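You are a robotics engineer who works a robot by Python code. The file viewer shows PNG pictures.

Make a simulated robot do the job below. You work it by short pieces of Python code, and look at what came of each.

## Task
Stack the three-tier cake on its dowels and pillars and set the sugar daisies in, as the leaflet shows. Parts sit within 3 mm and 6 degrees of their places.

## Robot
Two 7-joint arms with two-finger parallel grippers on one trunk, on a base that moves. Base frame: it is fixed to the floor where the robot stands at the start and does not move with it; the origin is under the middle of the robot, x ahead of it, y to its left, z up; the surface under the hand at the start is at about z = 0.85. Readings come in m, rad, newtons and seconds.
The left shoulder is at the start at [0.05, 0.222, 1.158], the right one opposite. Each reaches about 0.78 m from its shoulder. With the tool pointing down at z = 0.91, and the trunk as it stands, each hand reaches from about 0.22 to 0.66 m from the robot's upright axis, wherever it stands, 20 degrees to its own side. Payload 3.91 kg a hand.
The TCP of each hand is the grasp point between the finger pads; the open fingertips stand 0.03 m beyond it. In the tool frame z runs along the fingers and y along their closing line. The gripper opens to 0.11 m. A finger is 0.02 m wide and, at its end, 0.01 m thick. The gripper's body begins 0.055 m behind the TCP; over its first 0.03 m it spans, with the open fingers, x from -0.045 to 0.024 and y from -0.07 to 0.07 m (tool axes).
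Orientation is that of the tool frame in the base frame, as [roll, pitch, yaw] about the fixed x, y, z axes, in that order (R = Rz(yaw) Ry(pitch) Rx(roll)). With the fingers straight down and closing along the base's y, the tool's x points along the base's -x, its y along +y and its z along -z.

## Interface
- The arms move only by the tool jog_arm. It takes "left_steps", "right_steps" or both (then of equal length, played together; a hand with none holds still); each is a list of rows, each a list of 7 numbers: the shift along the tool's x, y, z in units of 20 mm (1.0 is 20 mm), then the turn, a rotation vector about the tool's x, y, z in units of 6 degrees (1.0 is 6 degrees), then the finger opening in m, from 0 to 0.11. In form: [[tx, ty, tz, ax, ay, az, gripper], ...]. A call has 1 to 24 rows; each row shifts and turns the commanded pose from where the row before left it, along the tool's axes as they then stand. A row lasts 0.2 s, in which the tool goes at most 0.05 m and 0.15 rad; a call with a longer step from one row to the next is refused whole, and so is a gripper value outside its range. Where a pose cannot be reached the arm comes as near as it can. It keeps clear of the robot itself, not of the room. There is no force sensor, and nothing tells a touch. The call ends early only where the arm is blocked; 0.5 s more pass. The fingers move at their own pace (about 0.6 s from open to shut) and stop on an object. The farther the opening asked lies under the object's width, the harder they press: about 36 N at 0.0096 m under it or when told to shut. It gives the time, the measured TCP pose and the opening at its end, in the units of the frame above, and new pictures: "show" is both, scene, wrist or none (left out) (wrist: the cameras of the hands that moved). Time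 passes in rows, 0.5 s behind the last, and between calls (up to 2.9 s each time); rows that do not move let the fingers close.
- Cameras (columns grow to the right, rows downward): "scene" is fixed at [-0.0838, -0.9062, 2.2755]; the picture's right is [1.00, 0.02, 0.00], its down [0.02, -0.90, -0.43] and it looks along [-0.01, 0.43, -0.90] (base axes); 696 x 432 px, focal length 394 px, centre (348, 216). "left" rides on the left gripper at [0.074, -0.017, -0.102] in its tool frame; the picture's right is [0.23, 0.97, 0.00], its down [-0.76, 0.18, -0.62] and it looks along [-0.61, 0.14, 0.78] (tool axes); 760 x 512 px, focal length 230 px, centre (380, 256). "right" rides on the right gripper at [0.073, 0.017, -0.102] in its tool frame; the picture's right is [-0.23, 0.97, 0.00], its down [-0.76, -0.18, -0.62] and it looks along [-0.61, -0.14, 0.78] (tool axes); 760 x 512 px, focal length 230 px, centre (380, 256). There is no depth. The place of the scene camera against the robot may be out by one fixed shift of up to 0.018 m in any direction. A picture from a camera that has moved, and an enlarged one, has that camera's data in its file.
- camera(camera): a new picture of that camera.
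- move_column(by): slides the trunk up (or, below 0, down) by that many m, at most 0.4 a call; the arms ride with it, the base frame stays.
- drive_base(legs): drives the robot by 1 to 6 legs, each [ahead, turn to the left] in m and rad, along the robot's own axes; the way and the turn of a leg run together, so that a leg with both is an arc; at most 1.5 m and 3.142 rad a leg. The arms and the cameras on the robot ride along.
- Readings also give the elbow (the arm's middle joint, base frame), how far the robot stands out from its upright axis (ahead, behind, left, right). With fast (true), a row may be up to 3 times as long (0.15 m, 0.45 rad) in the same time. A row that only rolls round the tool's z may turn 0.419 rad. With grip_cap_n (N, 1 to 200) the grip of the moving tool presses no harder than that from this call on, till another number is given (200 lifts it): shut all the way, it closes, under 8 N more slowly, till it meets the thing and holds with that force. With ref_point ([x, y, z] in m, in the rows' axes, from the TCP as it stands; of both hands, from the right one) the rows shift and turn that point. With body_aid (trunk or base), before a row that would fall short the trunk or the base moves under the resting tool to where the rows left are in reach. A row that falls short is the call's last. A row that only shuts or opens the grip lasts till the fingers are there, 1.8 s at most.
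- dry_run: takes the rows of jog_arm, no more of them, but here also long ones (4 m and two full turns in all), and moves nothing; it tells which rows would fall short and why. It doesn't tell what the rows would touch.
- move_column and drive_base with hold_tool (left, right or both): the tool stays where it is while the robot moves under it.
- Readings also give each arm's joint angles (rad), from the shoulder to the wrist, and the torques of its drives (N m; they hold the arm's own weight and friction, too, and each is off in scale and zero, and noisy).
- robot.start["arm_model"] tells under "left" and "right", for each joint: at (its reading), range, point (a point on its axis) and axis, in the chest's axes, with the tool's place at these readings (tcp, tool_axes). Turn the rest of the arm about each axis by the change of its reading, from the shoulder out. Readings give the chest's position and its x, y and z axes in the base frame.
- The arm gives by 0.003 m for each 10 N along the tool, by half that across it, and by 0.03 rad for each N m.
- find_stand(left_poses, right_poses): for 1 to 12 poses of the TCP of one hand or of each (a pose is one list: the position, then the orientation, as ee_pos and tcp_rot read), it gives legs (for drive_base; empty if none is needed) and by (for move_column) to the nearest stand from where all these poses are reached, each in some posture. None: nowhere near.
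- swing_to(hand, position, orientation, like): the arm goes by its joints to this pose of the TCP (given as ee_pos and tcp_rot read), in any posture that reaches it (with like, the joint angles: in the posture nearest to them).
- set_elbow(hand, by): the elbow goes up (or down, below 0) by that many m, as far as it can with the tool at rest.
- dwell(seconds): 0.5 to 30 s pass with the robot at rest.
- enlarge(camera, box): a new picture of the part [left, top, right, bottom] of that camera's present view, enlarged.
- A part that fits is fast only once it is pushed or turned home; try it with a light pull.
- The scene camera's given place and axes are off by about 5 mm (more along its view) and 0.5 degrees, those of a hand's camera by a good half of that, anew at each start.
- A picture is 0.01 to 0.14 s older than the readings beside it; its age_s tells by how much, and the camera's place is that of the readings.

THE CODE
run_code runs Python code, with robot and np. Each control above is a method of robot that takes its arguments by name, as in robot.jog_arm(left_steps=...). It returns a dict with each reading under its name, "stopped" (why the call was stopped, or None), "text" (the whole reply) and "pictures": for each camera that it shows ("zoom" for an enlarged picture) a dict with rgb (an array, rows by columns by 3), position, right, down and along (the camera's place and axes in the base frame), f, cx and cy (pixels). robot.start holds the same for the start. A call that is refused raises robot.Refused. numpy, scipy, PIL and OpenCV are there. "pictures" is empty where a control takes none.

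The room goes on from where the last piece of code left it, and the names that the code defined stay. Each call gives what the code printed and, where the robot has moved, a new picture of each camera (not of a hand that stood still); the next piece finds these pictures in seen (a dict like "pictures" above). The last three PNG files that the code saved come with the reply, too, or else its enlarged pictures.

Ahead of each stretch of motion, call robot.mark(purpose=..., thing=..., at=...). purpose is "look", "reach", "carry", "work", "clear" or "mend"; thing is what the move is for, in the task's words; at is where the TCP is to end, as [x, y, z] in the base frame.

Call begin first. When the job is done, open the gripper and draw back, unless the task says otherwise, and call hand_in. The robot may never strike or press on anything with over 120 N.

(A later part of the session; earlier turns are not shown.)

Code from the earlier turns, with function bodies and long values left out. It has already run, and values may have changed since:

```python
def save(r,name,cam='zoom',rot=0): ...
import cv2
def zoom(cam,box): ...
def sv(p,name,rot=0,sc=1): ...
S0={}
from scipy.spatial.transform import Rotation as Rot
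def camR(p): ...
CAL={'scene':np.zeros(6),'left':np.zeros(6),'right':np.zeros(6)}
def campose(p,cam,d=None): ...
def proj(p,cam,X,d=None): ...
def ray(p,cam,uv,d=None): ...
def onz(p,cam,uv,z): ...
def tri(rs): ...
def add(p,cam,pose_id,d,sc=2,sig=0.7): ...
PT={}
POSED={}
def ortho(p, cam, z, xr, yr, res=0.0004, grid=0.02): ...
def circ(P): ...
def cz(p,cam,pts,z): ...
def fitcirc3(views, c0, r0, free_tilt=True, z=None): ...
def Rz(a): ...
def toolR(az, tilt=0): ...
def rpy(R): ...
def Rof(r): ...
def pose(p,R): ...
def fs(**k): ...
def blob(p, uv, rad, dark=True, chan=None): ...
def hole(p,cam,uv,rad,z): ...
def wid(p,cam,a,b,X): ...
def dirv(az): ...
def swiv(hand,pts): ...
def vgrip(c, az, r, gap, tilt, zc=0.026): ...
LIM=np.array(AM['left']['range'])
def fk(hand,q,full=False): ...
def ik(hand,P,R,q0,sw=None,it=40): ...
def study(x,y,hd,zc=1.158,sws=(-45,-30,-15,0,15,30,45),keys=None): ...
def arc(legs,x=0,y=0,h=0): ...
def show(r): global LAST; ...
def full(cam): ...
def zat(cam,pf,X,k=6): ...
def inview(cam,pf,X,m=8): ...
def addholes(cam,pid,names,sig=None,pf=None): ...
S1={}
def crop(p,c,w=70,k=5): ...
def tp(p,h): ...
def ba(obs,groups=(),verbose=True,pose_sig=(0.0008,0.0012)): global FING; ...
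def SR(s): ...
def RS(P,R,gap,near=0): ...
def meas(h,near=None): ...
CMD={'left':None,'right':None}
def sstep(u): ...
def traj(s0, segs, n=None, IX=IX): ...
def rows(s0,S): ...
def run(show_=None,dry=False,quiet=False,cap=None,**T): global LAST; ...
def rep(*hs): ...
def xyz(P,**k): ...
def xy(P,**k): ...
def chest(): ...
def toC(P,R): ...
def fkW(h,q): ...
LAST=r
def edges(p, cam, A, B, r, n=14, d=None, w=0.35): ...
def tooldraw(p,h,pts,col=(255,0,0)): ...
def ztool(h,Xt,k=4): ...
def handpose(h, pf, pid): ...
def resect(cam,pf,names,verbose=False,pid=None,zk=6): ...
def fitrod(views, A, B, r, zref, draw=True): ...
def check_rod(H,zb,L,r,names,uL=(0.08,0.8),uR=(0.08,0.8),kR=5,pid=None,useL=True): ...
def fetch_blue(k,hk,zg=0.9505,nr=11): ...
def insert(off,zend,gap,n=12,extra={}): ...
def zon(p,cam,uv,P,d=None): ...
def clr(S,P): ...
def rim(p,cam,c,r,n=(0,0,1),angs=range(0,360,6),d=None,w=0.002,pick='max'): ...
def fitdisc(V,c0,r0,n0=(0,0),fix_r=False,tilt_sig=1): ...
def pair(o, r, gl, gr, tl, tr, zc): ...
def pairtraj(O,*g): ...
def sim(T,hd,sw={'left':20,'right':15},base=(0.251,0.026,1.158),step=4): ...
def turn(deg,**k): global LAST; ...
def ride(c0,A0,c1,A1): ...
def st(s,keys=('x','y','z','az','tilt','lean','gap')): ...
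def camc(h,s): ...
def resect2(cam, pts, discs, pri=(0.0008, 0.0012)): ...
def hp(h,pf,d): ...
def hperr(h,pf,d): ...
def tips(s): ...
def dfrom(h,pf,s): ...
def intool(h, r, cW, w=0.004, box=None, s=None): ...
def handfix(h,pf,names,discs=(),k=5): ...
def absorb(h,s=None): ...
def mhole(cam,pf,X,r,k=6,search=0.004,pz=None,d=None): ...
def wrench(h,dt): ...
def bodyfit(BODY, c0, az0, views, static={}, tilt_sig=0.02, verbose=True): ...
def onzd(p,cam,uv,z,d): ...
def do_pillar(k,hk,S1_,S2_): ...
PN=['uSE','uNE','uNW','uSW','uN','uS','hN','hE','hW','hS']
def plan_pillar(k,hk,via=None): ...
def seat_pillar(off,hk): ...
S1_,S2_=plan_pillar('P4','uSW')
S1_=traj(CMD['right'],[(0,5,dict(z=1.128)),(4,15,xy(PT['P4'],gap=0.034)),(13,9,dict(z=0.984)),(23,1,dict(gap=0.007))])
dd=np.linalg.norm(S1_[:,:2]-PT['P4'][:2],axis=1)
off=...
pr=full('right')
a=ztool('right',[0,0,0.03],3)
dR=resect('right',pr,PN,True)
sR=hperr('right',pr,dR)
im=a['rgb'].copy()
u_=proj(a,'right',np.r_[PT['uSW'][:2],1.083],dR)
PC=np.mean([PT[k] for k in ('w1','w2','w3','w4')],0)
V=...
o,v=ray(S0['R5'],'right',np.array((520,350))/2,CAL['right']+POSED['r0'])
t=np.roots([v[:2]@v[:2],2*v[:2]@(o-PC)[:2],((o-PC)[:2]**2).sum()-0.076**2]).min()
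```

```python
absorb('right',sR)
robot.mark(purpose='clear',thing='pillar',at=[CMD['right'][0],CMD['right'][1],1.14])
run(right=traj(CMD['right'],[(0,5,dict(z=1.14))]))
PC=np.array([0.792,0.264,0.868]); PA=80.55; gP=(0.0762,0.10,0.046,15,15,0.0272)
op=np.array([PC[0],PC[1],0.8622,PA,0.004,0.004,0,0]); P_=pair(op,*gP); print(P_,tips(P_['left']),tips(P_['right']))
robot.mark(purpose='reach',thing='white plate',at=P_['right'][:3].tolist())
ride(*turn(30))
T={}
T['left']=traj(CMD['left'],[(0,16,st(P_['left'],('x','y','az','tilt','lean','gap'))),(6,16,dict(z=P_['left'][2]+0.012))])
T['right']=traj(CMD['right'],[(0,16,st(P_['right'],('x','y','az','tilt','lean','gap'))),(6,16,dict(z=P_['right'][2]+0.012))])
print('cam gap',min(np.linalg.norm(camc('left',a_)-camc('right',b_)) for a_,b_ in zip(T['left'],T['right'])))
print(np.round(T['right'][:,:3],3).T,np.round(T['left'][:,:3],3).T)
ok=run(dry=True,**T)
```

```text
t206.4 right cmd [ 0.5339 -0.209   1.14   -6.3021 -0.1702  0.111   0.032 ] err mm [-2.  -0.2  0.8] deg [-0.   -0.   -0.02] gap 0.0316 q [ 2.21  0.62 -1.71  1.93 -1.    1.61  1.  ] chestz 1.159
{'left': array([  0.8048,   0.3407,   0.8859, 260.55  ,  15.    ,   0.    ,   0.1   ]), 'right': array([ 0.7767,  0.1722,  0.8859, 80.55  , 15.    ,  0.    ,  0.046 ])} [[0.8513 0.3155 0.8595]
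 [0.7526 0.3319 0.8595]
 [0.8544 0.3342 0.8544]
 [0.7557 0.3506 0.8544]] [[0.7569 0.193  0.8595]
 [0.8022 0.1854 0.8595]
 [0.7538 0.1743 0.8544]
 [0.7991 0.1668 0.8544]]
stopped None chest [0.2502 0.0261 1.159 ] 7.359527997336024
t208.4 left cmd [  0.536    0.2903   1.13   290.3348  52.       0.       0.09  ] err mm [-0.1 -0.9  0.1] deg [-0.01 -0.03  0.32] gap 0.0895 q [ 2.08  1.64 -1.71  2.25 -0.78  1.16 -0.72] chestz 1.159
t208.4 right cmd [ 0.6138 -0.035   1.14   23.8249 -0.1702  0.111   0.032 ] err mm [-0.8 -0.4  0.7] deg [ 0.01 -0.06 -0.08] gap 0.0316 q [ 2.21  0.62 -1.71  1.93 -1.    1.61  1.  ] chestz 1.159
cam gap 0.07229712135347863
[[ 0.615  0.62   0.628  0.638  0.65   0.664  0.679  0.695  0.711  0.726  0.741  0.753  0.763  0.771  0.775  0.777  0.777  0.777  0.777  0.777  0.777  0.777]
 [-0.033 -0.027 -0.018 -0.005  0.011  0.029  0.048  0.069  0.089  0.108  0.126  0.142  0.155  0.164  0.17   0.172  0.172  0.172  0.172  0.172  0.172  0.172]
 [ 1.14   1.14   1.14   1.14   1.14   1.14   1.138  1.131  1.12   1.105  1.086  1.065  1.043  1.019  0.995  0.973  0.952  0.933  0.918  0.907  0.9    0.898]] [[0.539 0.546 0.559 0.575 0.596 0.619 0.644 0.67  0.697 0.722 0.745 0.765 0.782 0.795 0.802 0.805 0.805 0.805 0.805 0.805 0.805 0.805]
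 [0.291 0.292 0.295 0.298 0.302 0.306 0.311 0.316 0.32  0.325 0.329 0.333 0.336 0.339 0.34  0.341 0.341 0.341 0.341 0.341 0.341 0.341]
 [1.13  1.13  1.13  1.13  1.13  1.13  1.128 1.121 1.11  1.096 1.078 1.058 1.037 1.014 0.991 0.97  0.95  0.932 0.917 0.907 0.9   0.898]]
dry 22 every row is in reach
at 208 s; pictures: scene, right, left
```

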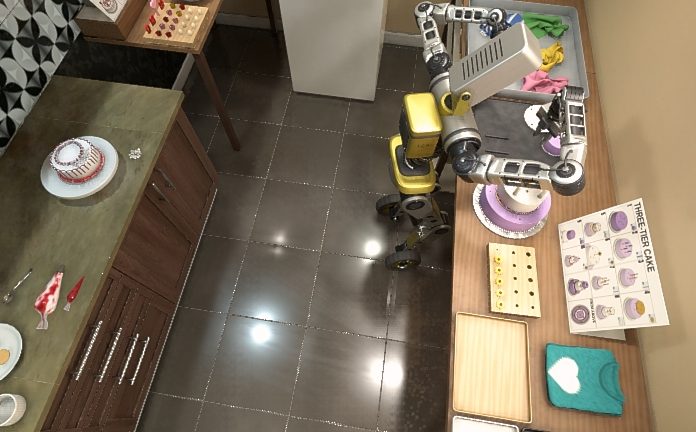

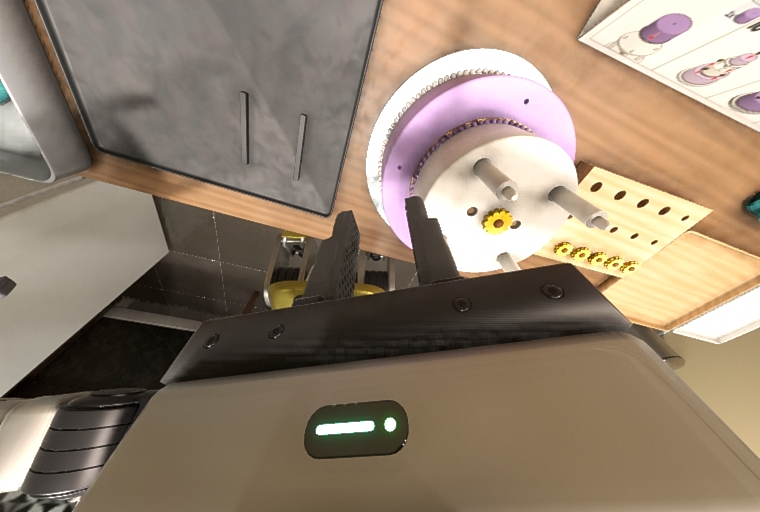

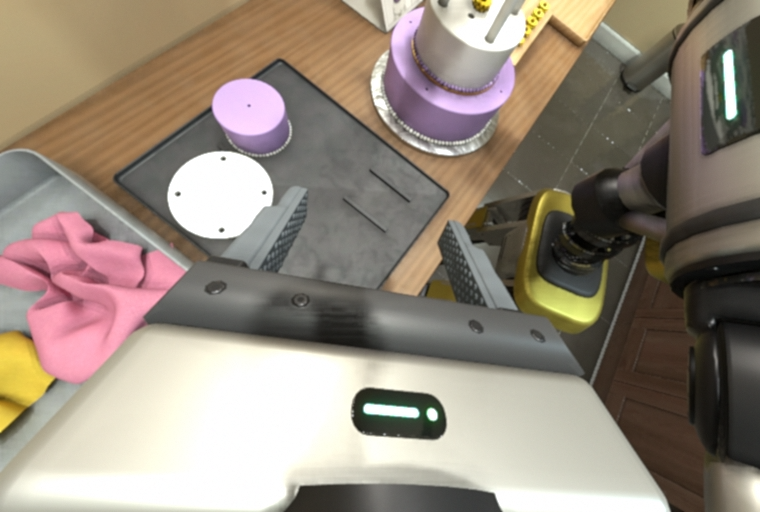

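```python
hist={'gold pick':[1.53,-0.17,-1.83,1.86,-1.83,1.43,2.15],'gold mid':[1.73,0.38,-1.37,2.17,-1.46,1.65,1.22],'gold place':[1.46,1.31,-1.16,2.18,-1.32,1.71,-0.62],'wt pick':[1.45,-0.18,-1.63,1.46,-1.73,1.3,0.18],'wt mid':[1.71,0.2,-1.28,1.78,-1.4,1.64,0.15],'B1':[1.94,0.92,-2.12,1.81,-1.41,1.28,0.51],'bSE':[1.94,0.42,-2.02,1.72,-1.26,1.25,0.88],'mN':[2.2,0.3,-1.95,1.81,-1.01,1.3,1.02],'D1':[1.14,1.15,-1.25,2.06,-1.76,1.58,-0.98],'P1':[1.62,0.83,-1.58,1.58,-1.54,1.6,0.46],'now':LAST['right_joint angles']}
print({k:round(float(np.degrees(swiv('right',fk('right',q,True)[2])))) for k,q in hist.items()})
def segd(A,B,P):
    t=np.clip((P-A)@(B-A)/((B-A)@(B-A)),0,1); return np.linalg.norm(A+t*(B-A)-P)
PINS=[np.r_[PT[k][:2],1.083] for k in ('uNE','uNW','uSE','uSW')]
def armclr(h,S,sw,dz=0,obst=PINS,hd=None,base=None,pr=False):
    c,A=chest(); c=(c if base is None else np.r_[base,c[2]])+[0,0,dz]; A=A if hd is None else Rz(hd); q=np.array([1.7,0.4,-1.7,1.6,-1.3,1.5,0]); w=(9,); mm=(9,)
    for i,s in enumerate(S):
        q,e,m=ik(h,A.T@(s[:3]-c),A.T@SR(s),q,sw); pts=c+fk(h,q,True)[2]@A.T
        d=min(min(segd(pts[1],pts[3],P),segd(pts[3],pts[5],P)) for P in obst); w=min(w,(round(d,3),i)); mm=min(mm,(round(m.min(),2) if e<1e-3 else -1,m.argmin()+1,i))
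    return w,mm,np.round(pts[3],3)
for dz in (0,0.04,0.07):
    for sw in (15,30,45,60): print(dz,sw,armclr('right',np.vstack([T['right'][::3],P_['right']]),sw,dz))
    print('left',armclr('left',np.vstack([T['left'][::3],P_['left']]),15,dz))
print(LAST['right_elbow'])
```

```text
{'gold pick': 7, 'gold mid': 0, 'gold place': -10, 'wt pick': -3, 'wt mid': -6, 'B1': 19, 'bSE': 25, 'mN': 33, 'D1': -6, 'P1': 0, 'now': 17}
0 15 ((np.float64(0.063), 8), (np.float64(0.33), np.int64(2), 8), array([ 0.616, -0.111,  1.141]))
0 30 ((np.float64(0.081), 8), (np.float64(0.29), np.int64(2), 7), array([ 0.613, -0.1  ,  1.166]))
0 45 ((np.float64(0.098), 8), (np.float64(0.22), np.int64(2), 8), array([ 0.606, -0.084,  1.188]))
0 60 ((np.float64(0.113), 8), (np.float64(0.01), np.int64(3), 8), array([ 0.596, -0.064,  1.205]))
left ((np.float64(0.464), 8), (np.float64(-0.54), np.int64(1), 0), array([0.531, 0.397, 1.134]))
0.04 15 ((np.float64(0.082), 8), (np.float64(0.3), np.int64(2), 8), array([ 0.611, -0.102,  1.157]))
0.04 30 ((np.float64(0.101), 8), (np.float64(0.25), np.int64(2), 8), array([ 0.61 , -0.091,  1.18 ]))
0.04 45 ((np.float64(0.117), 8), (np.float64(0.19), np.int64(2), 8), array([ 0.605, -0.075,  1.199]))
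0.04 60 ((np.float64(0.131), 8), (np.float64(-0.03), np.int64(3), 8), array([ 0.596, -0.057,  1.214]))
left ((np.float64(0.466), 8), (np.float64(-0.54), np.int64(1), 0), array([0.535, 0.382, 1.149]))
0.07 15 ((np.float64(0.097), 8), (np.float64(0.26), np.int64(2), 8), array([ 0.604, -0.092,  1.169]))
0.07 30 ((np.float64(0.114), 8), (np.float64(0.22), np.int64(2), 8), array([ 0.604, -0.082,  1.188]))
0.07 45 ((np.float64(0.13), 8), (np.float64(0.16), np.int64(2), 8), array([ 0.6  , -0.068,  1.205]))
0.07 60 ((np.float64(0.143), 8), (np.float64(-0.07), np.int64(3), 8), array([ 0.593, -0.052,  1.217]))
left ((np.float64(0.463), 8), (np.float64(-0.53), np.int64(1), 0), array([0.539, 0.363, 1.159]))
[0.5522, -0.3183, 1.3048]
at 208 s; pictures: none, as the robot has not moved
```

```python
from scipy.spatial.transform import Slerp
def follow(h,q,poses,W=np.ones(7)):
    out=[]; q=np.array(q,float)
    for P,R in poses:
        for _ in range(3):
            p,Rt,pts,axs=fk(h,q,True); e=np.r_[P-p,Rot.from_matrix(R@Rt.T).as_rotvec()]; J=np.vstack([np.cross(axs,p-pts).T,axs.T])*W
            q=q+W*(J.T@np.linalg.solve(J@J.T+1e-6*np.eye(6),e))
        out.append(q.copy())
    return np.array(out)
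pairs=[([2.2,0.3,-1.95,1.81,-1.01,1.3,1.02],[1.52,-0.21,-1.83,1.89,-1.83,1.46,2.24]),([1.31,1.37,-1.26,2.2,-1.47,1.51,-0.71],[1.45,-0.18,-1.63,1.46,-1.73,1.3,0.18]),([1.48,-0.22,-1.6,1.41,-1.69,1.34,0.16],[1.71,0.2,-1.28,1.78,-1.4,1.64,0.15]),([1.71,0.2,-1.28,1.78,-1.4,1.64,0.15],[1.48,1.26,-1.02,2.13,-1.21,1.81,-0.56]),([1.14,1.15,-1.25,2.05,-1.76,1.58,-0.98],[1.77,0.43,-1.42,1.82,-1.33,1.75,-0.42]),([2.222,0.888,-1.957,1.682,-1.161,1.667,0.435],[1.94,0.92,-2.12,1.81,-1.41,1.28,0.51]),([1.71,0.45,-1.46,1.86,-1.4,1.7,-0.42],[1.62,0.83,-1.58,1.58,-1.54,1.6,0.46])]
sw_=lambda q:round(float(np.degrees(swiv('right',fk('right',q,True)[2]))),1)
for q0,q1 in pairs:
    (P0,R0),(P1,R1)=fk('right',q0),fk('right',q1); sl=Slerp([0,1],Rot.from_matrix([R0,R1])); us=np.linspace(0,1,40)
    Q=follow('right',q0,[(P0+(P1-P0)*t,sl(t).as_matrix()) for t in us]); print(sw_(q0),'->',sw_(q1),'model',sw_(Q[-1]))
def predict(h,S,q0=None,dz=0,obst=None,every=3):
    c,A=chest(); c=c+[0,0,dz]; S=np.vstack([np.linspace(S[i],S[i+1],3)[1:] for i in range(len(S)-1)])
    Q=follow(h,LAST[h+'_joint angles'] if q0 is None else q0,[(A.T@(s[:3]-c),A.T@SR(s)) for s in S]); res=[]
    for q in Q:
        pts=c+fk(h,q,True)[2]@A.T; res.append((min(min(segd(pts[1],pts[3],P),segd(pts[3],pts[5],P)) for P in (obst or PINS)),np.degrees(swiv(h,fk(h,q,True)[2])),np.minimum(q-LIM[:,0],LIM[:,1]-q).min(),pts[3][2]))
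    res=np.array(res); print(h,'min clr %.3f  swivel %.0f->%.0f  min margin %.2f elbow z end %.3f'%(res[:,0].min(),res[0,1],res[-1,1],res[:,2].min(),res[-1,3]),np.round(Q[-1],2)); return Q
c,A=chest()
for dz in (0,0.06):
    for sw in (17,35,50):
        s=CMD['right']+[0,0,dz,0,0,0,0]; q,e,m=ik('right',A.T@(CMD['right'][:3]-c),A.T@SR(s),LAST['right_joint angles'],sw)
        S=traj(s,[(0,16,st(P_['right'],('x','y','az','tilt','lean','gap'))),(6,16,dict(z=P_['right'][2]))]); print(dz,sw,round(m.min(),2),'elbow z',round(c[2]+fk('right',q,True)[2][3][2],3),end=' '); predict('right',np.vstack([s,S]),q,dz)
```

```text
32.7 -> 6.4 model 52.5
-4.1 -> -2.9 model -15.1
-2.8 -> -5.8 model -4.4
-5.8 -> -15.7 model -14.7
-6.0 -> -0.2 model -15.3
11.6 -> 18.8 model 18.3
-0.3 -> 0.2 model 0.3
0 17 0.39 elbow z 1.307 right min clr 0.052  swivel 17->9  min margin 0.34 elbow z end 1.130 [ 1.49 -0.06 -1.78  0.88 -1.41  1.11 -0.37]
0 35 0.47 elbow z 1.364 right min clr 0.074  swivel 35->24  min margin 0.31 elbow z end 1.156 [ 1.59 -0.09 -2.01  0.88 -1.16  1.   -0.41]
0 50 0.26 elbow z 1.403 right min clr 0.087  swivel 50->35  min margin 0.27 elbow z end 1.174 [ 1.66 -0.13 -2.18  0.88 -0.95  0.93 -0.46]
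0.06 17 0.39 elbow z 1.307 right min clr 0.082  swivel 17->8  min margin 0.29 elbow z end 1.154 [ 1.36 -0.11 -1.82  0.75 -1.43  1.03 -0.44]
0.06 35 0.47 elbow z 1.364 right min clr 0.101  swivel 35->22  min margin 0.26 elbow z end 1.175 [ 1.45 -0.14 -2.04  0.75 -1.18  0.94 -0.47]
0.06 50 0.26 elbow z 1.403 right min clr 0.114  swivel 50->33  min margin 0.22 elbow z end 1.189 [ 1.51 -0.18 -2.21  0.75 -0.98  0.88 -0.51]
at 208 s; pictures: none, as the robot has not moved
```

```python
s=CMD['left']+[0,0,0.05,0,0,0,0]; S=traj(s,[(0,16,st(P_['left'],('x','y','az','tilt','lean','gap'))),(6,16,dict(z=P_['left'][2]))]); Q=predict('left',np.vstack([s,S]),dz=0.05)
assert Q[-1][3]>0.4
r=robot.move_column(by=0.05,hold_tool='both'); LAST=r; print(r['stopped'],r['chest position'],r['right_elbow']); rep('left','right')
r=robot.set_elbow(hand='right',by=0.07); LAST=r; print(r['stopped'],r['right_elbow'],sw_(r['right_joint angles'])); rep('left','right')
for h in CMD: T[h]=traj(CMD[h],[(0,16,st(P_[h],('x','y','az','tilt','lean','gap'))),(6,16,dict(z=P_[h][2]))]); predict(h,np.vstack([CMD[h],T[h]]))
ok=run(dry=True,**T)
```

```text
left min clr 0.466  swivel -11->18  min margin 0.28 elbow z end 1.156 [ 1.4   0.36 -1.88  0.53 -1.06  1.3  -1.79]
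None [0.2518, 0.0267, 1.2089] [0.5625, -0.3172, 1.3367]
t209.9 left cmd [  0.536    0.2903   1.13   290.3348  52.       0.       0.09  ] err mm [-1.2 -0.6 -0.9] deg [ 0.11 -0.2   0.26] gap 0.0895 q [ 1.98  1.68 -1.81  2.3  -0.86  1.06 -0.84] chestz 1.2089
t209.9 right cmd [ 0.6138 -0.035   1.14   23.8249 -0.1702  0.111   0.032 ] err mm [-0.5 -1.2 -0.7] deg [ 0.01 -0.06 -0.08] gap 0.0316 q [ 2.13  0.64 -1.77  2.02 -1.1   1.51  1.04] chestz 1.2089
None [0.525, -0.296, 1.4049] 37.4
t210.9 left cmd [  0.536    0.2903   1.13   290.3348  52.       0.       0.09  ] err mm [-1.3  0.1  0.2] deg [ 0.05 -0.03  0.32] gap 0.0895 q [ 1.98  1.68 -1.8   2.3  -0.86  1.06 -0.84] chestz 1.2092
t210.9 right cmd [ 0.6138 -0.035   1.14   23.8249 -0.1702  0.111   0.032 ] err mm [-1.   0.1 -0.7] deg [ 0.12 -0.   -0.08] gap 0.0316 q [ 2.45  0.52 -2.14  2.02 -0.89  1.26  0.87] chestz 1.2092
left min clr 0.467  swivel -7->20  min margin 0.23 elbow z end 1.158 [ 1.41  0.37 -1.91  0.55 -1.03  1.28 -1.78]
right min clr 0.099  swivel 37->23  min margin 0.27 elbow z end 1.174 [ 1.48 -0.13 -2.05  0.79 -1.17  0.94 -0.45]
dry 22 every row is in reach
at 211 s; pictures: scene
```

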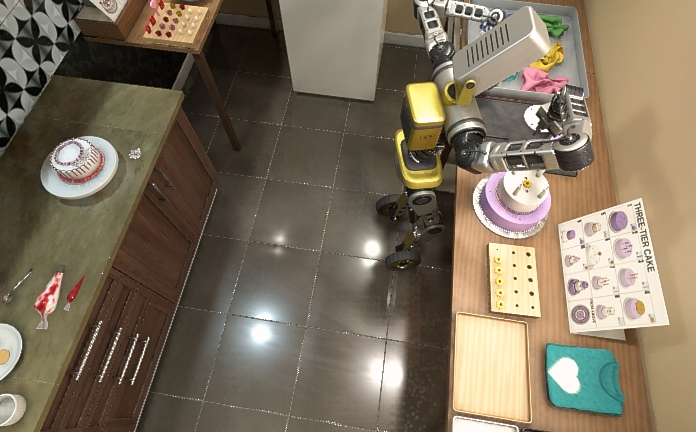

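```python
for h in CMD: T[h]=traj(CMD[h],[(0,17,st(P_[h],('x','y','az','tilt','lean','gap'))),(6,15,dict(z=P_[h][2]+0.04))])
run(**T); print(LAST['right_elbow'],sw_(LAST['right_joint angles']),LAST['left_elbow'])
pl=full('left'); pr=full('right')
dL,sL=handfix('left',pl,['w1','w2','w3','w4']); dR,sR=handfix('right',pr,['w1','w2','w3','w4'])
a=zoom('left',[230,110,530,312]); im=(255*(a['rgb']/255.)**0.6).astype('u1').copy()
for t_ in tips(P_['left']):
    u_=proj(a,'left',t_,dL); cv2.circle(im,(int(u_[0]),int(u_[1])),2,(255,0,0),-1)
for v_ in (0.08,0.09):
  for x_ in np.linspace(-0.06,0.06,13):
    u_=proj(a,'left',np.r_[(PC+Rz(-8.4)@[x_,v_,0])[:2],0.8535],dL); cv2.circle(im,(int(u_[0]),int(u_[1])),1,(0,255,0),-1)
sv(im,'l1.png',0,2)
```

```text
t216.2 left cmd [  0.8048   0.3407   0.9259 260.55    15.       0.       0.1   ] err mm [-0.8  0.   1. ] deg [0.27 0.01 0.26] gap 0.0993 q [ 1.49  0.42 -1.88  0.65 -1.06  1.33 -1.72] chestz 1.2102
t216.2 right cmd [ 0.7767  0.1722  0.9259 80.55   15.      0.      0.046 ] err mm [-1.5 -0.5 14.1] deg [ 0.24  0.13 -1.29] gap 0.0445 q [ 1.59 -0.09 -2.01  0.91 -1.19  0.99 -0.38] chestz 1.2102
[0.6168, -0.1082, 1.2083] 23.5 [0.5353, 0.3911, 1.1826]
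left d [-0.9132 -0.5848 -0.0327 -0.1181 -0.8863  0.2948] med 0.8488718090295931 6
  holes 3
left true-cmd [ 0.19  1.54  1.65  0.23 -0.01  0.33]
right d [ 0.0114  0.4754  0.2819 -0.8679  0.9921 -1.1767] med 0.8236028556367664 6
  holes 3
right true-cmd [-0.87  1.46 13.73  0.37  0.12 -1.33]
at 216 s; pictures: scene, right, left, l1.png
```

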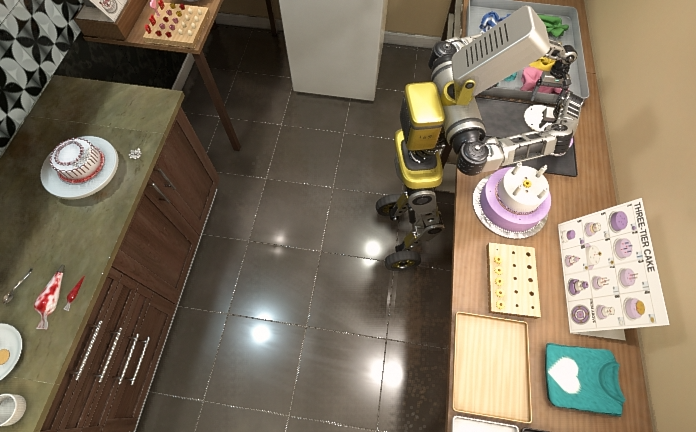

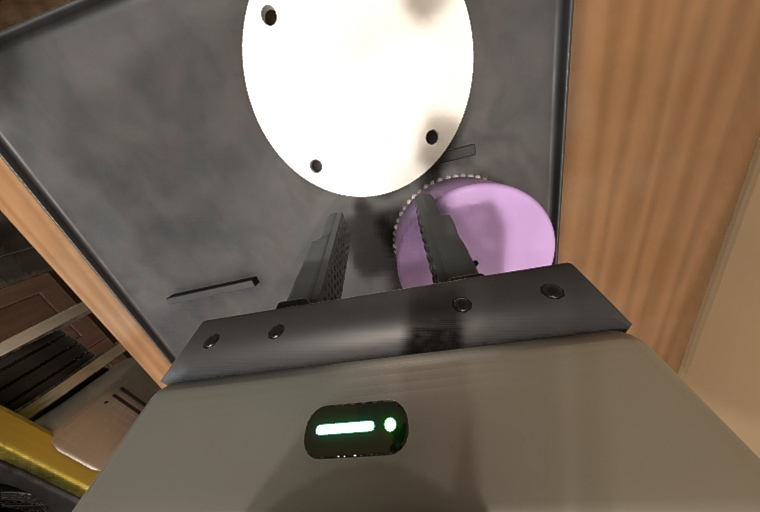

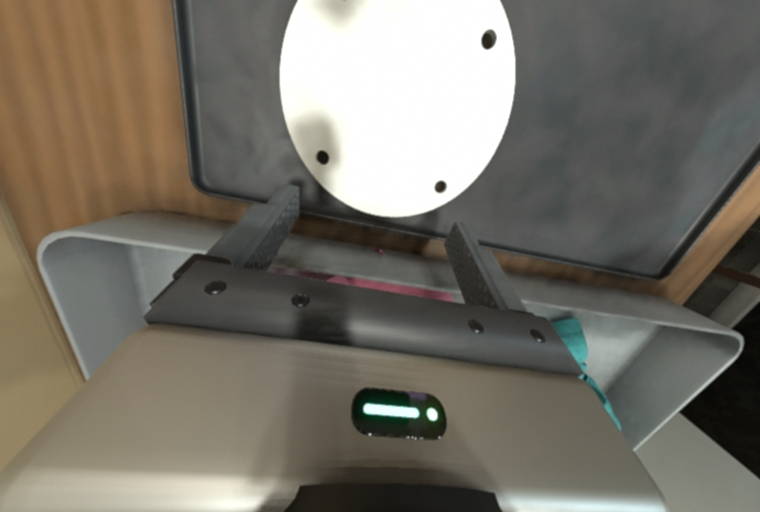

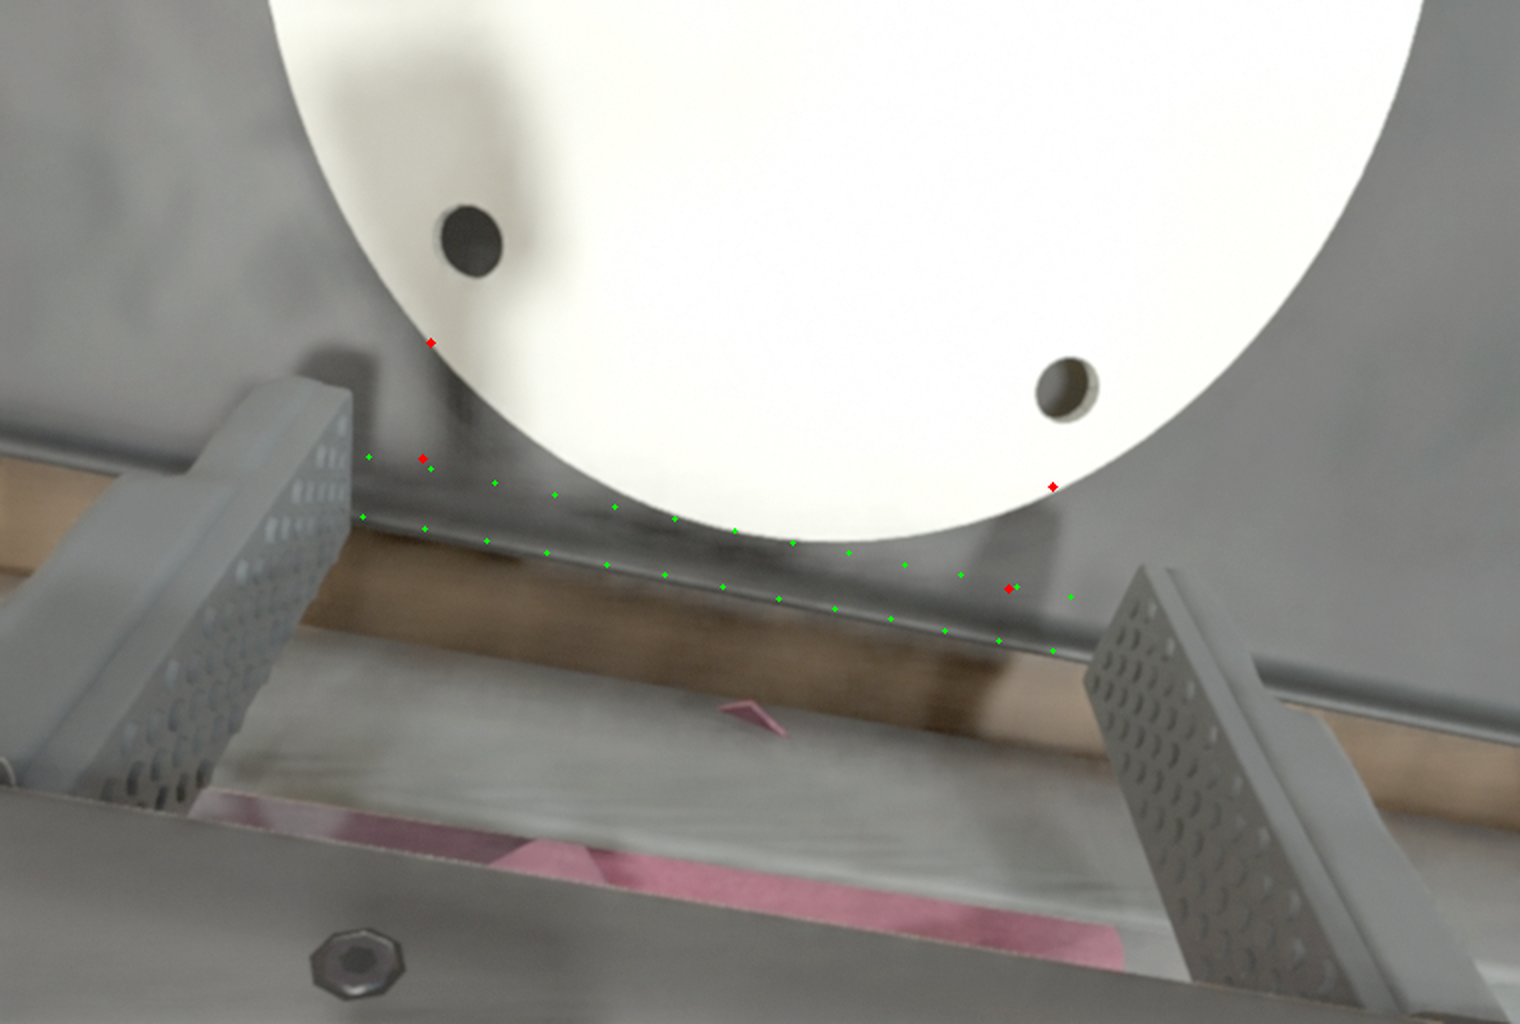

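```python
import inspect
print({k:(v if not isinstance(v,dict) else '...') for k,v in LAST.items() if k not in ('text','pictures')})
print(LAST['text'][:3000])
print(CMD)
print(P_.keys())
ps=full('scene'); sv(ps,'a.png',0,2)
```

```text
{'stopped': None, 't': 216.2, 'left_ee_pos': [0.804, 0.3407, 0.9269], 'left_tcp_rot': [-3.137, -0.262, -1.731], 'left_finger_gap': 0.0993, 'left_joint angles': [1.487, 0.422, -1.885, 0.648, -1.063, 1.332, -1.723], 'left_joint torques': [15.66, 1.0, 2.87, -2.8, 0.42, 0.15, -0.02], 'left_elbow': [0.5353, 0.3911, 1.1826], 'right_ee_pos': [0.7752, 0.1717, 0.94], 'right_tcp_rot': [3.119, -0.264, 1.41], 'right_finger_gap': 0.0445, 'right_joint angles': [1.593, -0.086, -2.009, 0.908, -1.189, 0.99, -0.375], 'right_joint torques': [3.42, 2.21, -1.89, -1.43, -0.45, 0.0, 0.1], 'right_elbow': [0.6168, -0.1082, 1.2083], "left joints allow a turn about the tool's z of": [1.222, -4.887], "right joints allow a turn about the tool's z of": [3.665, -2.618], 'trunk travel left (down, up)': [-0.45, 0.032], 'robot x, y, heading': [0.252, 0.0225, 0.132], 'stands out': [0.659, 0.293, 0.389, 0.293], 'chest position': [0.2483, 0.0258, 1.2102], 'chest axes': [[0.9917, 0.1285, 0.0031], [-0.1285, 0.9917, 0.0006], [-0.003, -0.001, 1.0]]}
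t: 216.2
left_ee_pos: [0.804, 0.3407, 0.9269]
left_tcp_rot: [-3.137, -0.262, -1.731]
left_finger_gap: 0.0993
left_joint angles: [1.487, 0.422, -1.885, 0.648, -1.063, 1.332, -1.723]
left_joint torques: [15.66, 1.0, 2.87, -2.8, 0.42, 0.15, -0.02]
left_elbow: [0.5353, 0.3911, 1.1826]
right_ee_pos: [0.7752, 0.1717, 0.94]
right_tcp_rot: [3.119, -0.264, 1.41]
right_finger_gap: 0.0445
right_joint angles: [1.593, -0.086, -2.009, 0.908, -1.189, 0.99, -0.375]
right_joint torques: [3.42, 2.21, -1.89, -1.43, -0.45, 0.0, 0.1]
right_elbow: [0.6168, -0.1082, 1.2083]
left joints allow a turn about the tool's z of: [1.222, -4.887]
right joints allow a turn about the tool's z of: [3.665, -2.618]
trunk travel left (down, up): [-0.45, 0.032]
robot x, y, heading: [0.252, 0.0225, 0.132]
stands out: [0.659, 0.293, 0.389, 0.293]
chest position: [0.2483, 0.0258, 1.2102]
chest axes: [[0.9917, 0.1285, 0.0031], [-0.1285, 0.9917, 0.0006], [-0.003, -0.001, 1.0]]
{'left': array([  0.8048,   0.3407,   0.9259, 260.55  ,  15.    ,   0.    ,   0.1   ]), 'right': array([ 0.7767,  0.1722,  0.9259, 80.55  , 15.    ,  0.    ,  0.046 ])}
dict_keys(['left', 'right'])
at 216 s; pictures: a.png
```

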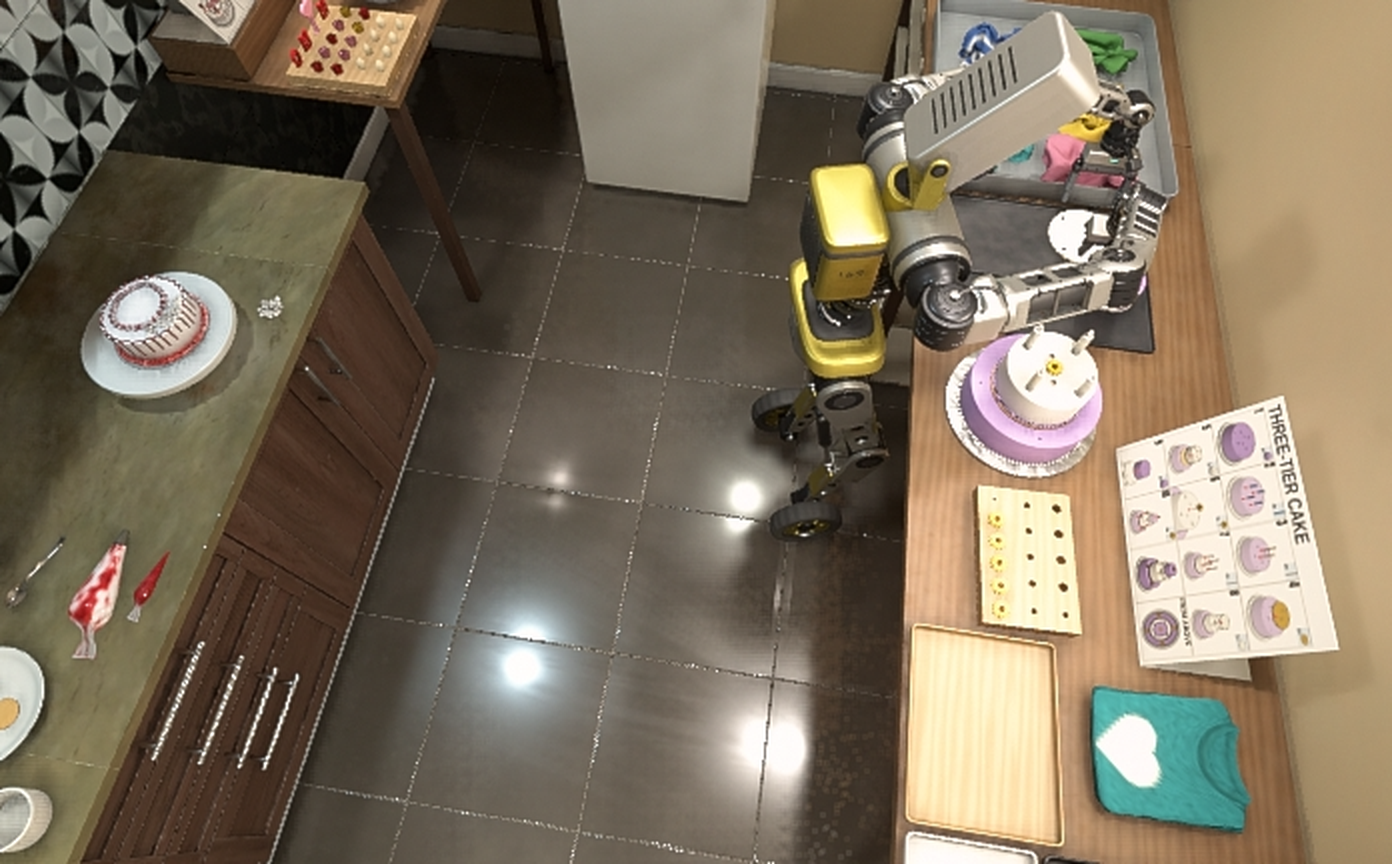

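```python
z=zoom('scene',[450,90,600,240]); sv(z,'a.png',0,1)
pr=full('right'); sv(pr,'b.png',0,2)
pl=full('left'); sv(pl,'c.png',0,2)
```

```text
at 216 s; pictures: a.png, b.png, c.png
```

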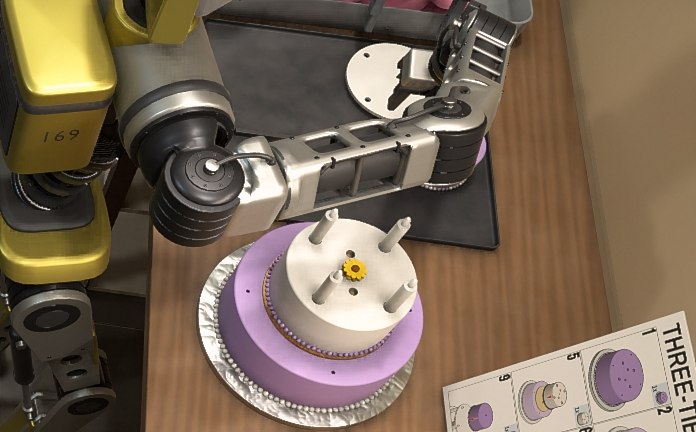

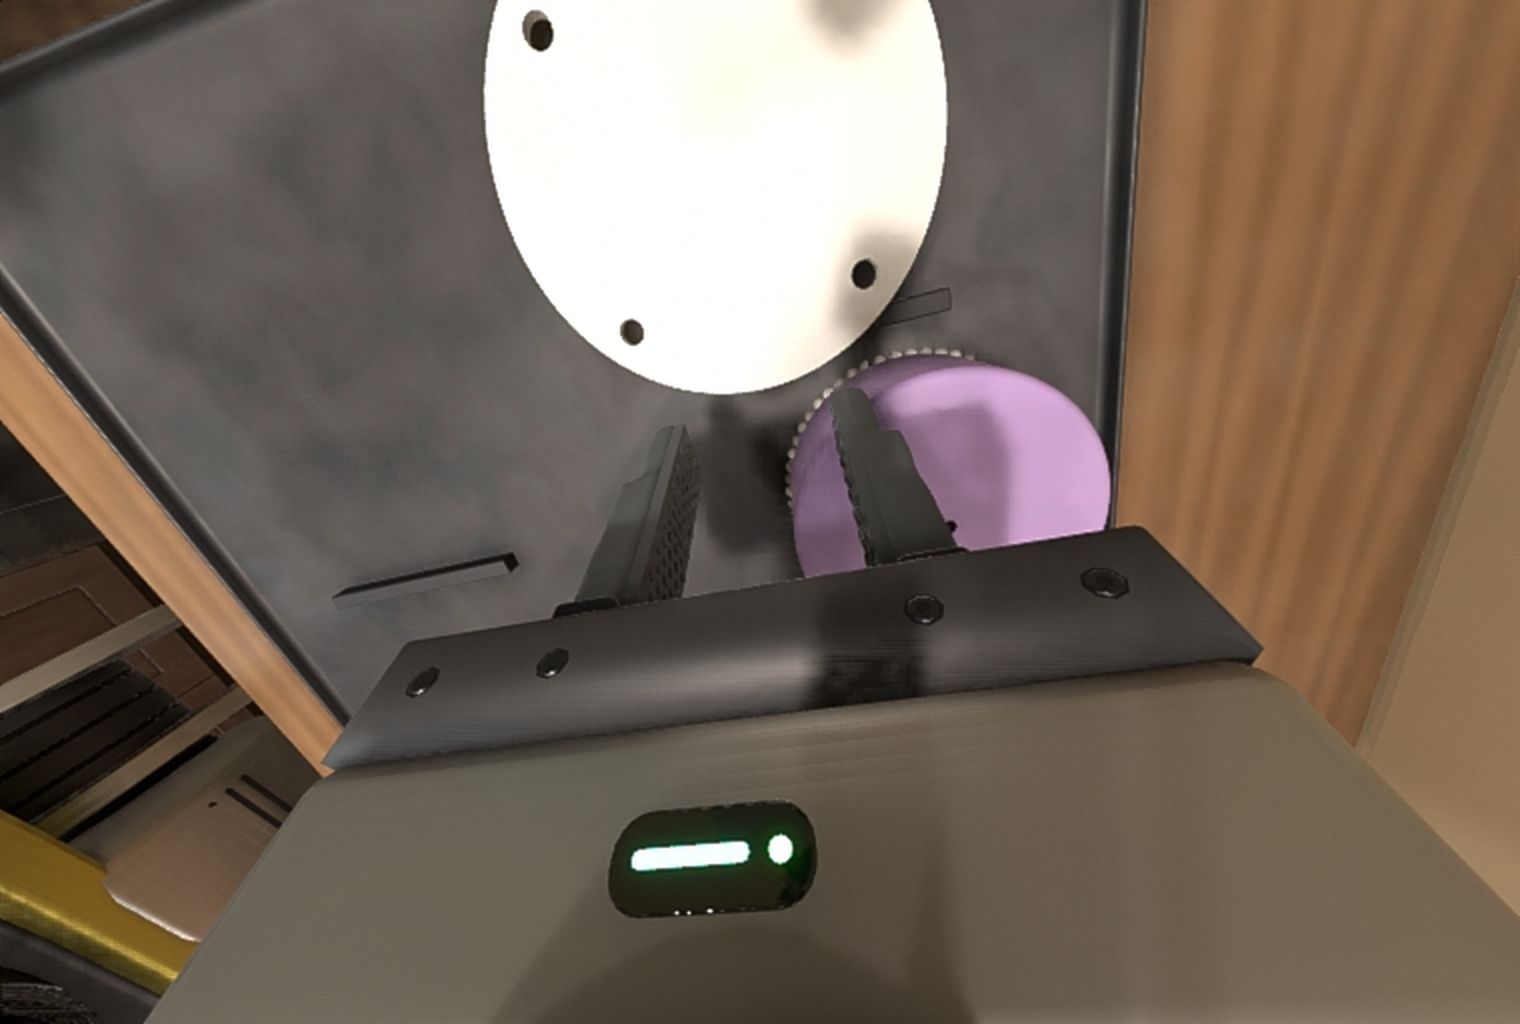

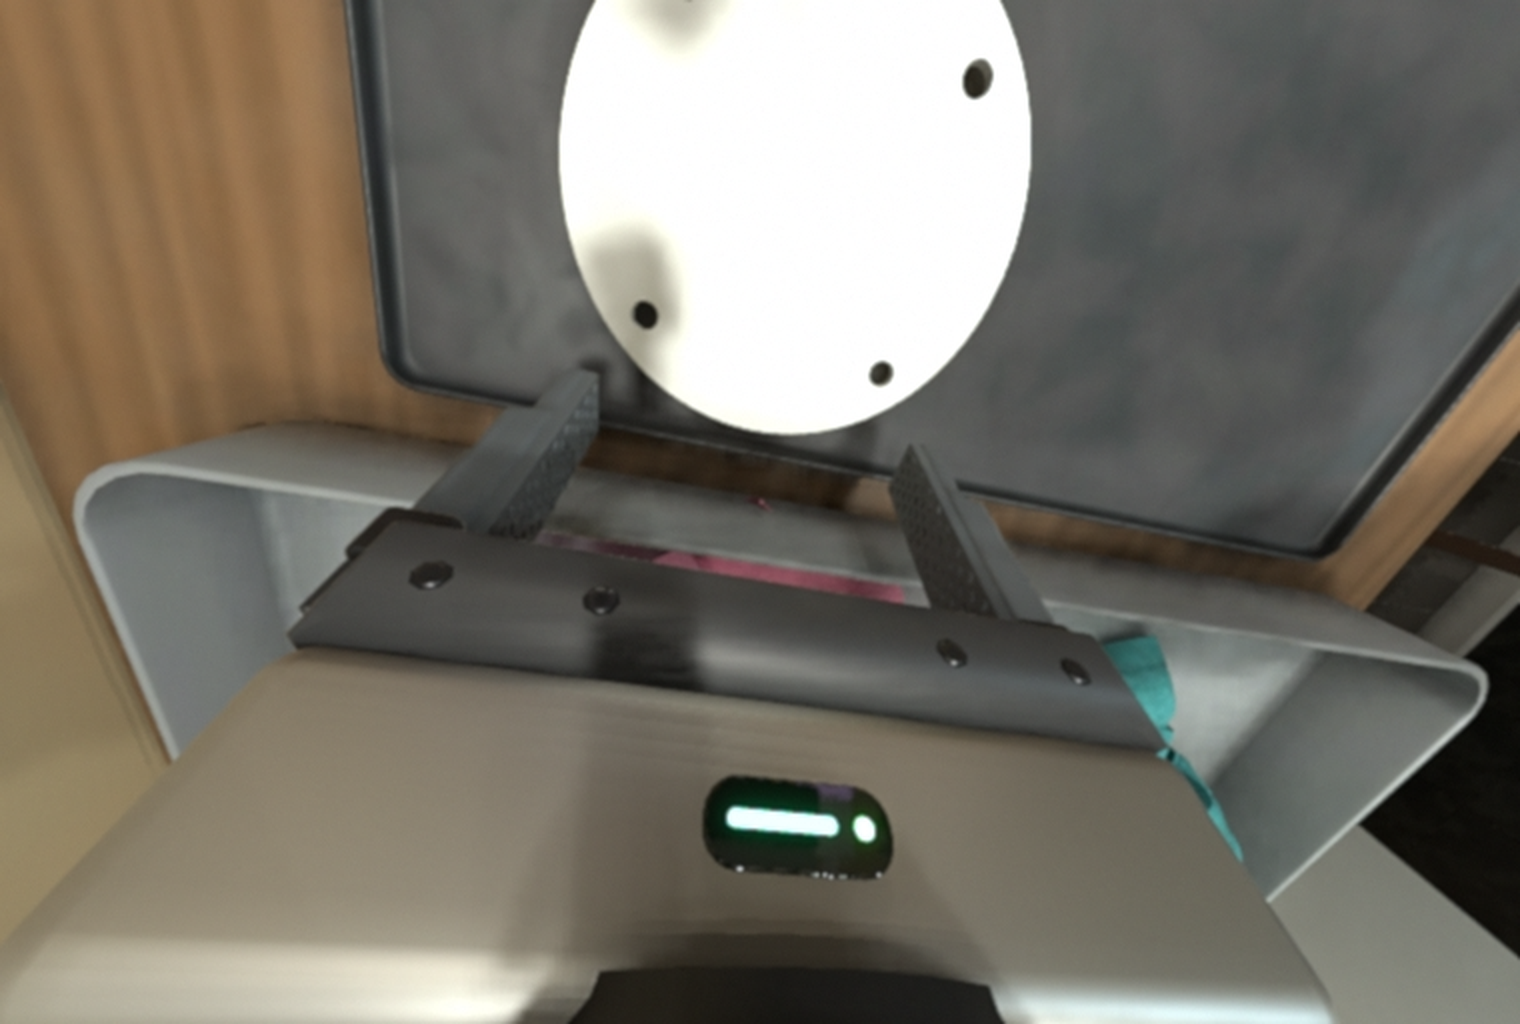

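```python
import cv2
from PIL import Image
def ov(p,cam,curves,sc=2,name='a.png'):
    im=cv2.resize(np.ascontiguousarray(p['rgb']),None,fx=sc,fy=sc,interpolation=cv2.INTER_CUBIC)
    for P,col in curves:
        for X in P:
            try:
                u=np.array(proj(p,cam,np.array(X,float)))[:2]
            except Exception as e:
                continue
            cv2.circle(im,(int(round((u[0])*sc)),int(round((u[1])*sc))),2,col,-1)
    Image.fromarray(im).save(name)
def ring(c,r,z,n=48): return [[c[0]+r*np.cos(a),c[1]+r*np.sin(a),z] for a in np.linspace(0,2*np.pi,n,endpoint=False)]
print({k:pr[k] for k in pr if k!='rgb'})
ov(pr,'right',[(ring(PT['top'],0.054,0.9076),(255,0,0)),(ring(PT['top'],0.057,0.856),(0,255,0)),(ring(PC,0.0762,0.868),(0,0,255)),([PT['top']],(255,255,0))])
print(tips(meas('right')))
```

```text
{'position': array([0.7974, 0.2151, 1.0576]), 'right': array([ 0.9253, -0.3777, -0.0367]), 'down': array([-0.3331, -0.8546,  0.3983]), 'along': array([-0.1818, -0.3563, -0.9166]), 'f': 230.3, 'cx': 380.0, 'cy': 256.0, 'age_s': 0.029}
[[0.7567 0.1923 0.9131]
 [0.8006 0.185  0.9141]
 [0.7537 0.1737 0.908 ]
 [0.7975 0.1663 0.909 ]]
at 216 s; pictures: a.png
```

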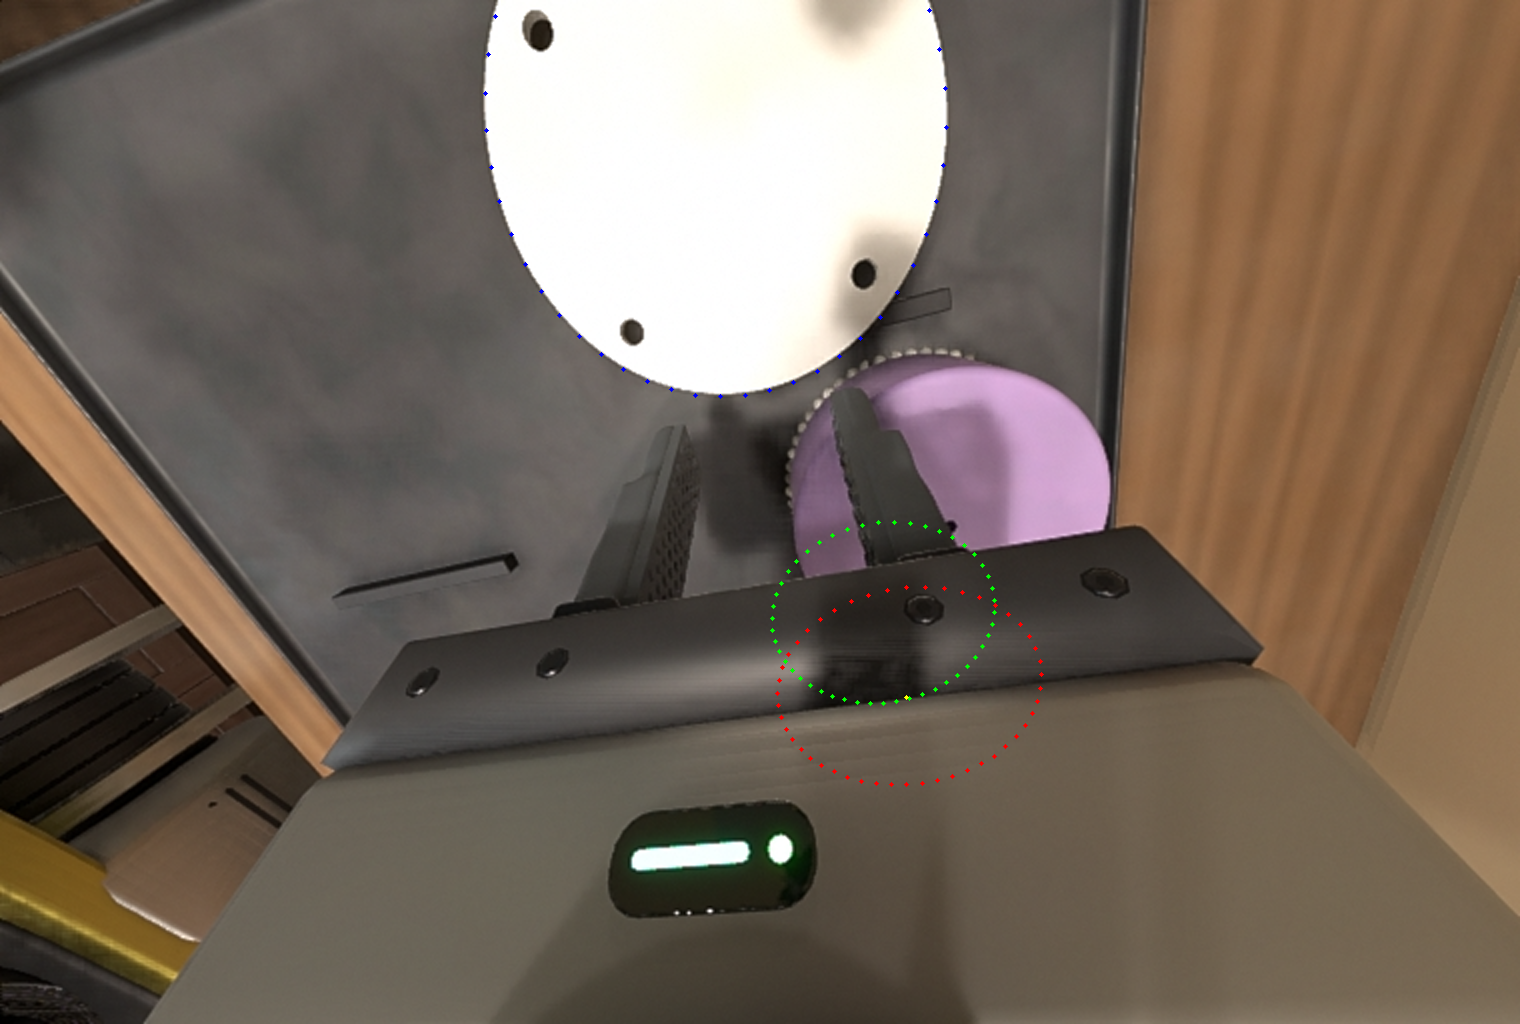

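```python
p0=robot.start['pictures']['scene']
def crop(p,box,sc):
    return cv2.resize(np.ascontiguousarray(p['rgb'][box[1]:box[3],box[0]:box[2]]),None,fx=sc,fy=sc,interpolation=cv2.INTER_CUBIC)
box=[470,85,600,195]
a=crop(p0,box,6); b=crop(ps,box,6)
for im,p in ((a,p0),(b,ps)):
    for X in ring(PT['top'],0.054,0.9076,24):
        u=np.array(proj(p,'scene',np.array(X)))[:2]
        cv2.circle(im,(int((u[0]-box[0])*6),int((u[1]-box[1])*6)),2,(255,0,0),-1)
Image.fromarray(np.hstack([a,b])).save('a.png')
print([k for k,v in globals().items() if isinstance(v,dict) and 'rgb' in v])
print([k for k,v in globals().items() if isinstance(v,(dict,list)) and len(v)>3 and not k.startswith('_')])
```

```text
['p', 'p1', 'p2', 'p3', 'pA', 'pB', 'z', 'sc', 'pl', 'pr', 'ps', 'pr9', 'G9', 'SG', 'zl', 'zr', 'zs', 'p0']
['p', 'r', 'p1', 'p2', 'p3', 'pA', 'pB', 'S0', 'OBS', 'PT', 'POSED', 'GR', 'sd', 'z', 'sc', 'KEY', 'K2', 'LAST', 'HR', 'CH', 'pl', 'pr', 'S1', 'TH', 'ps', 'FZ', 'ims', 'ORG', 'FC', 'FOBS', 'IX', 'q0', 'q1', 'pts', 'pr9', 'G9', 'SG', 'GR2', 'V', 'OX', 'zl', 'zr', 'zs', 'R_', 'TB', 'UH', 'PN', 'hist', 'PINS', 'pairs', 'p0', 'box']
at 216 s; pictures: a.png
```

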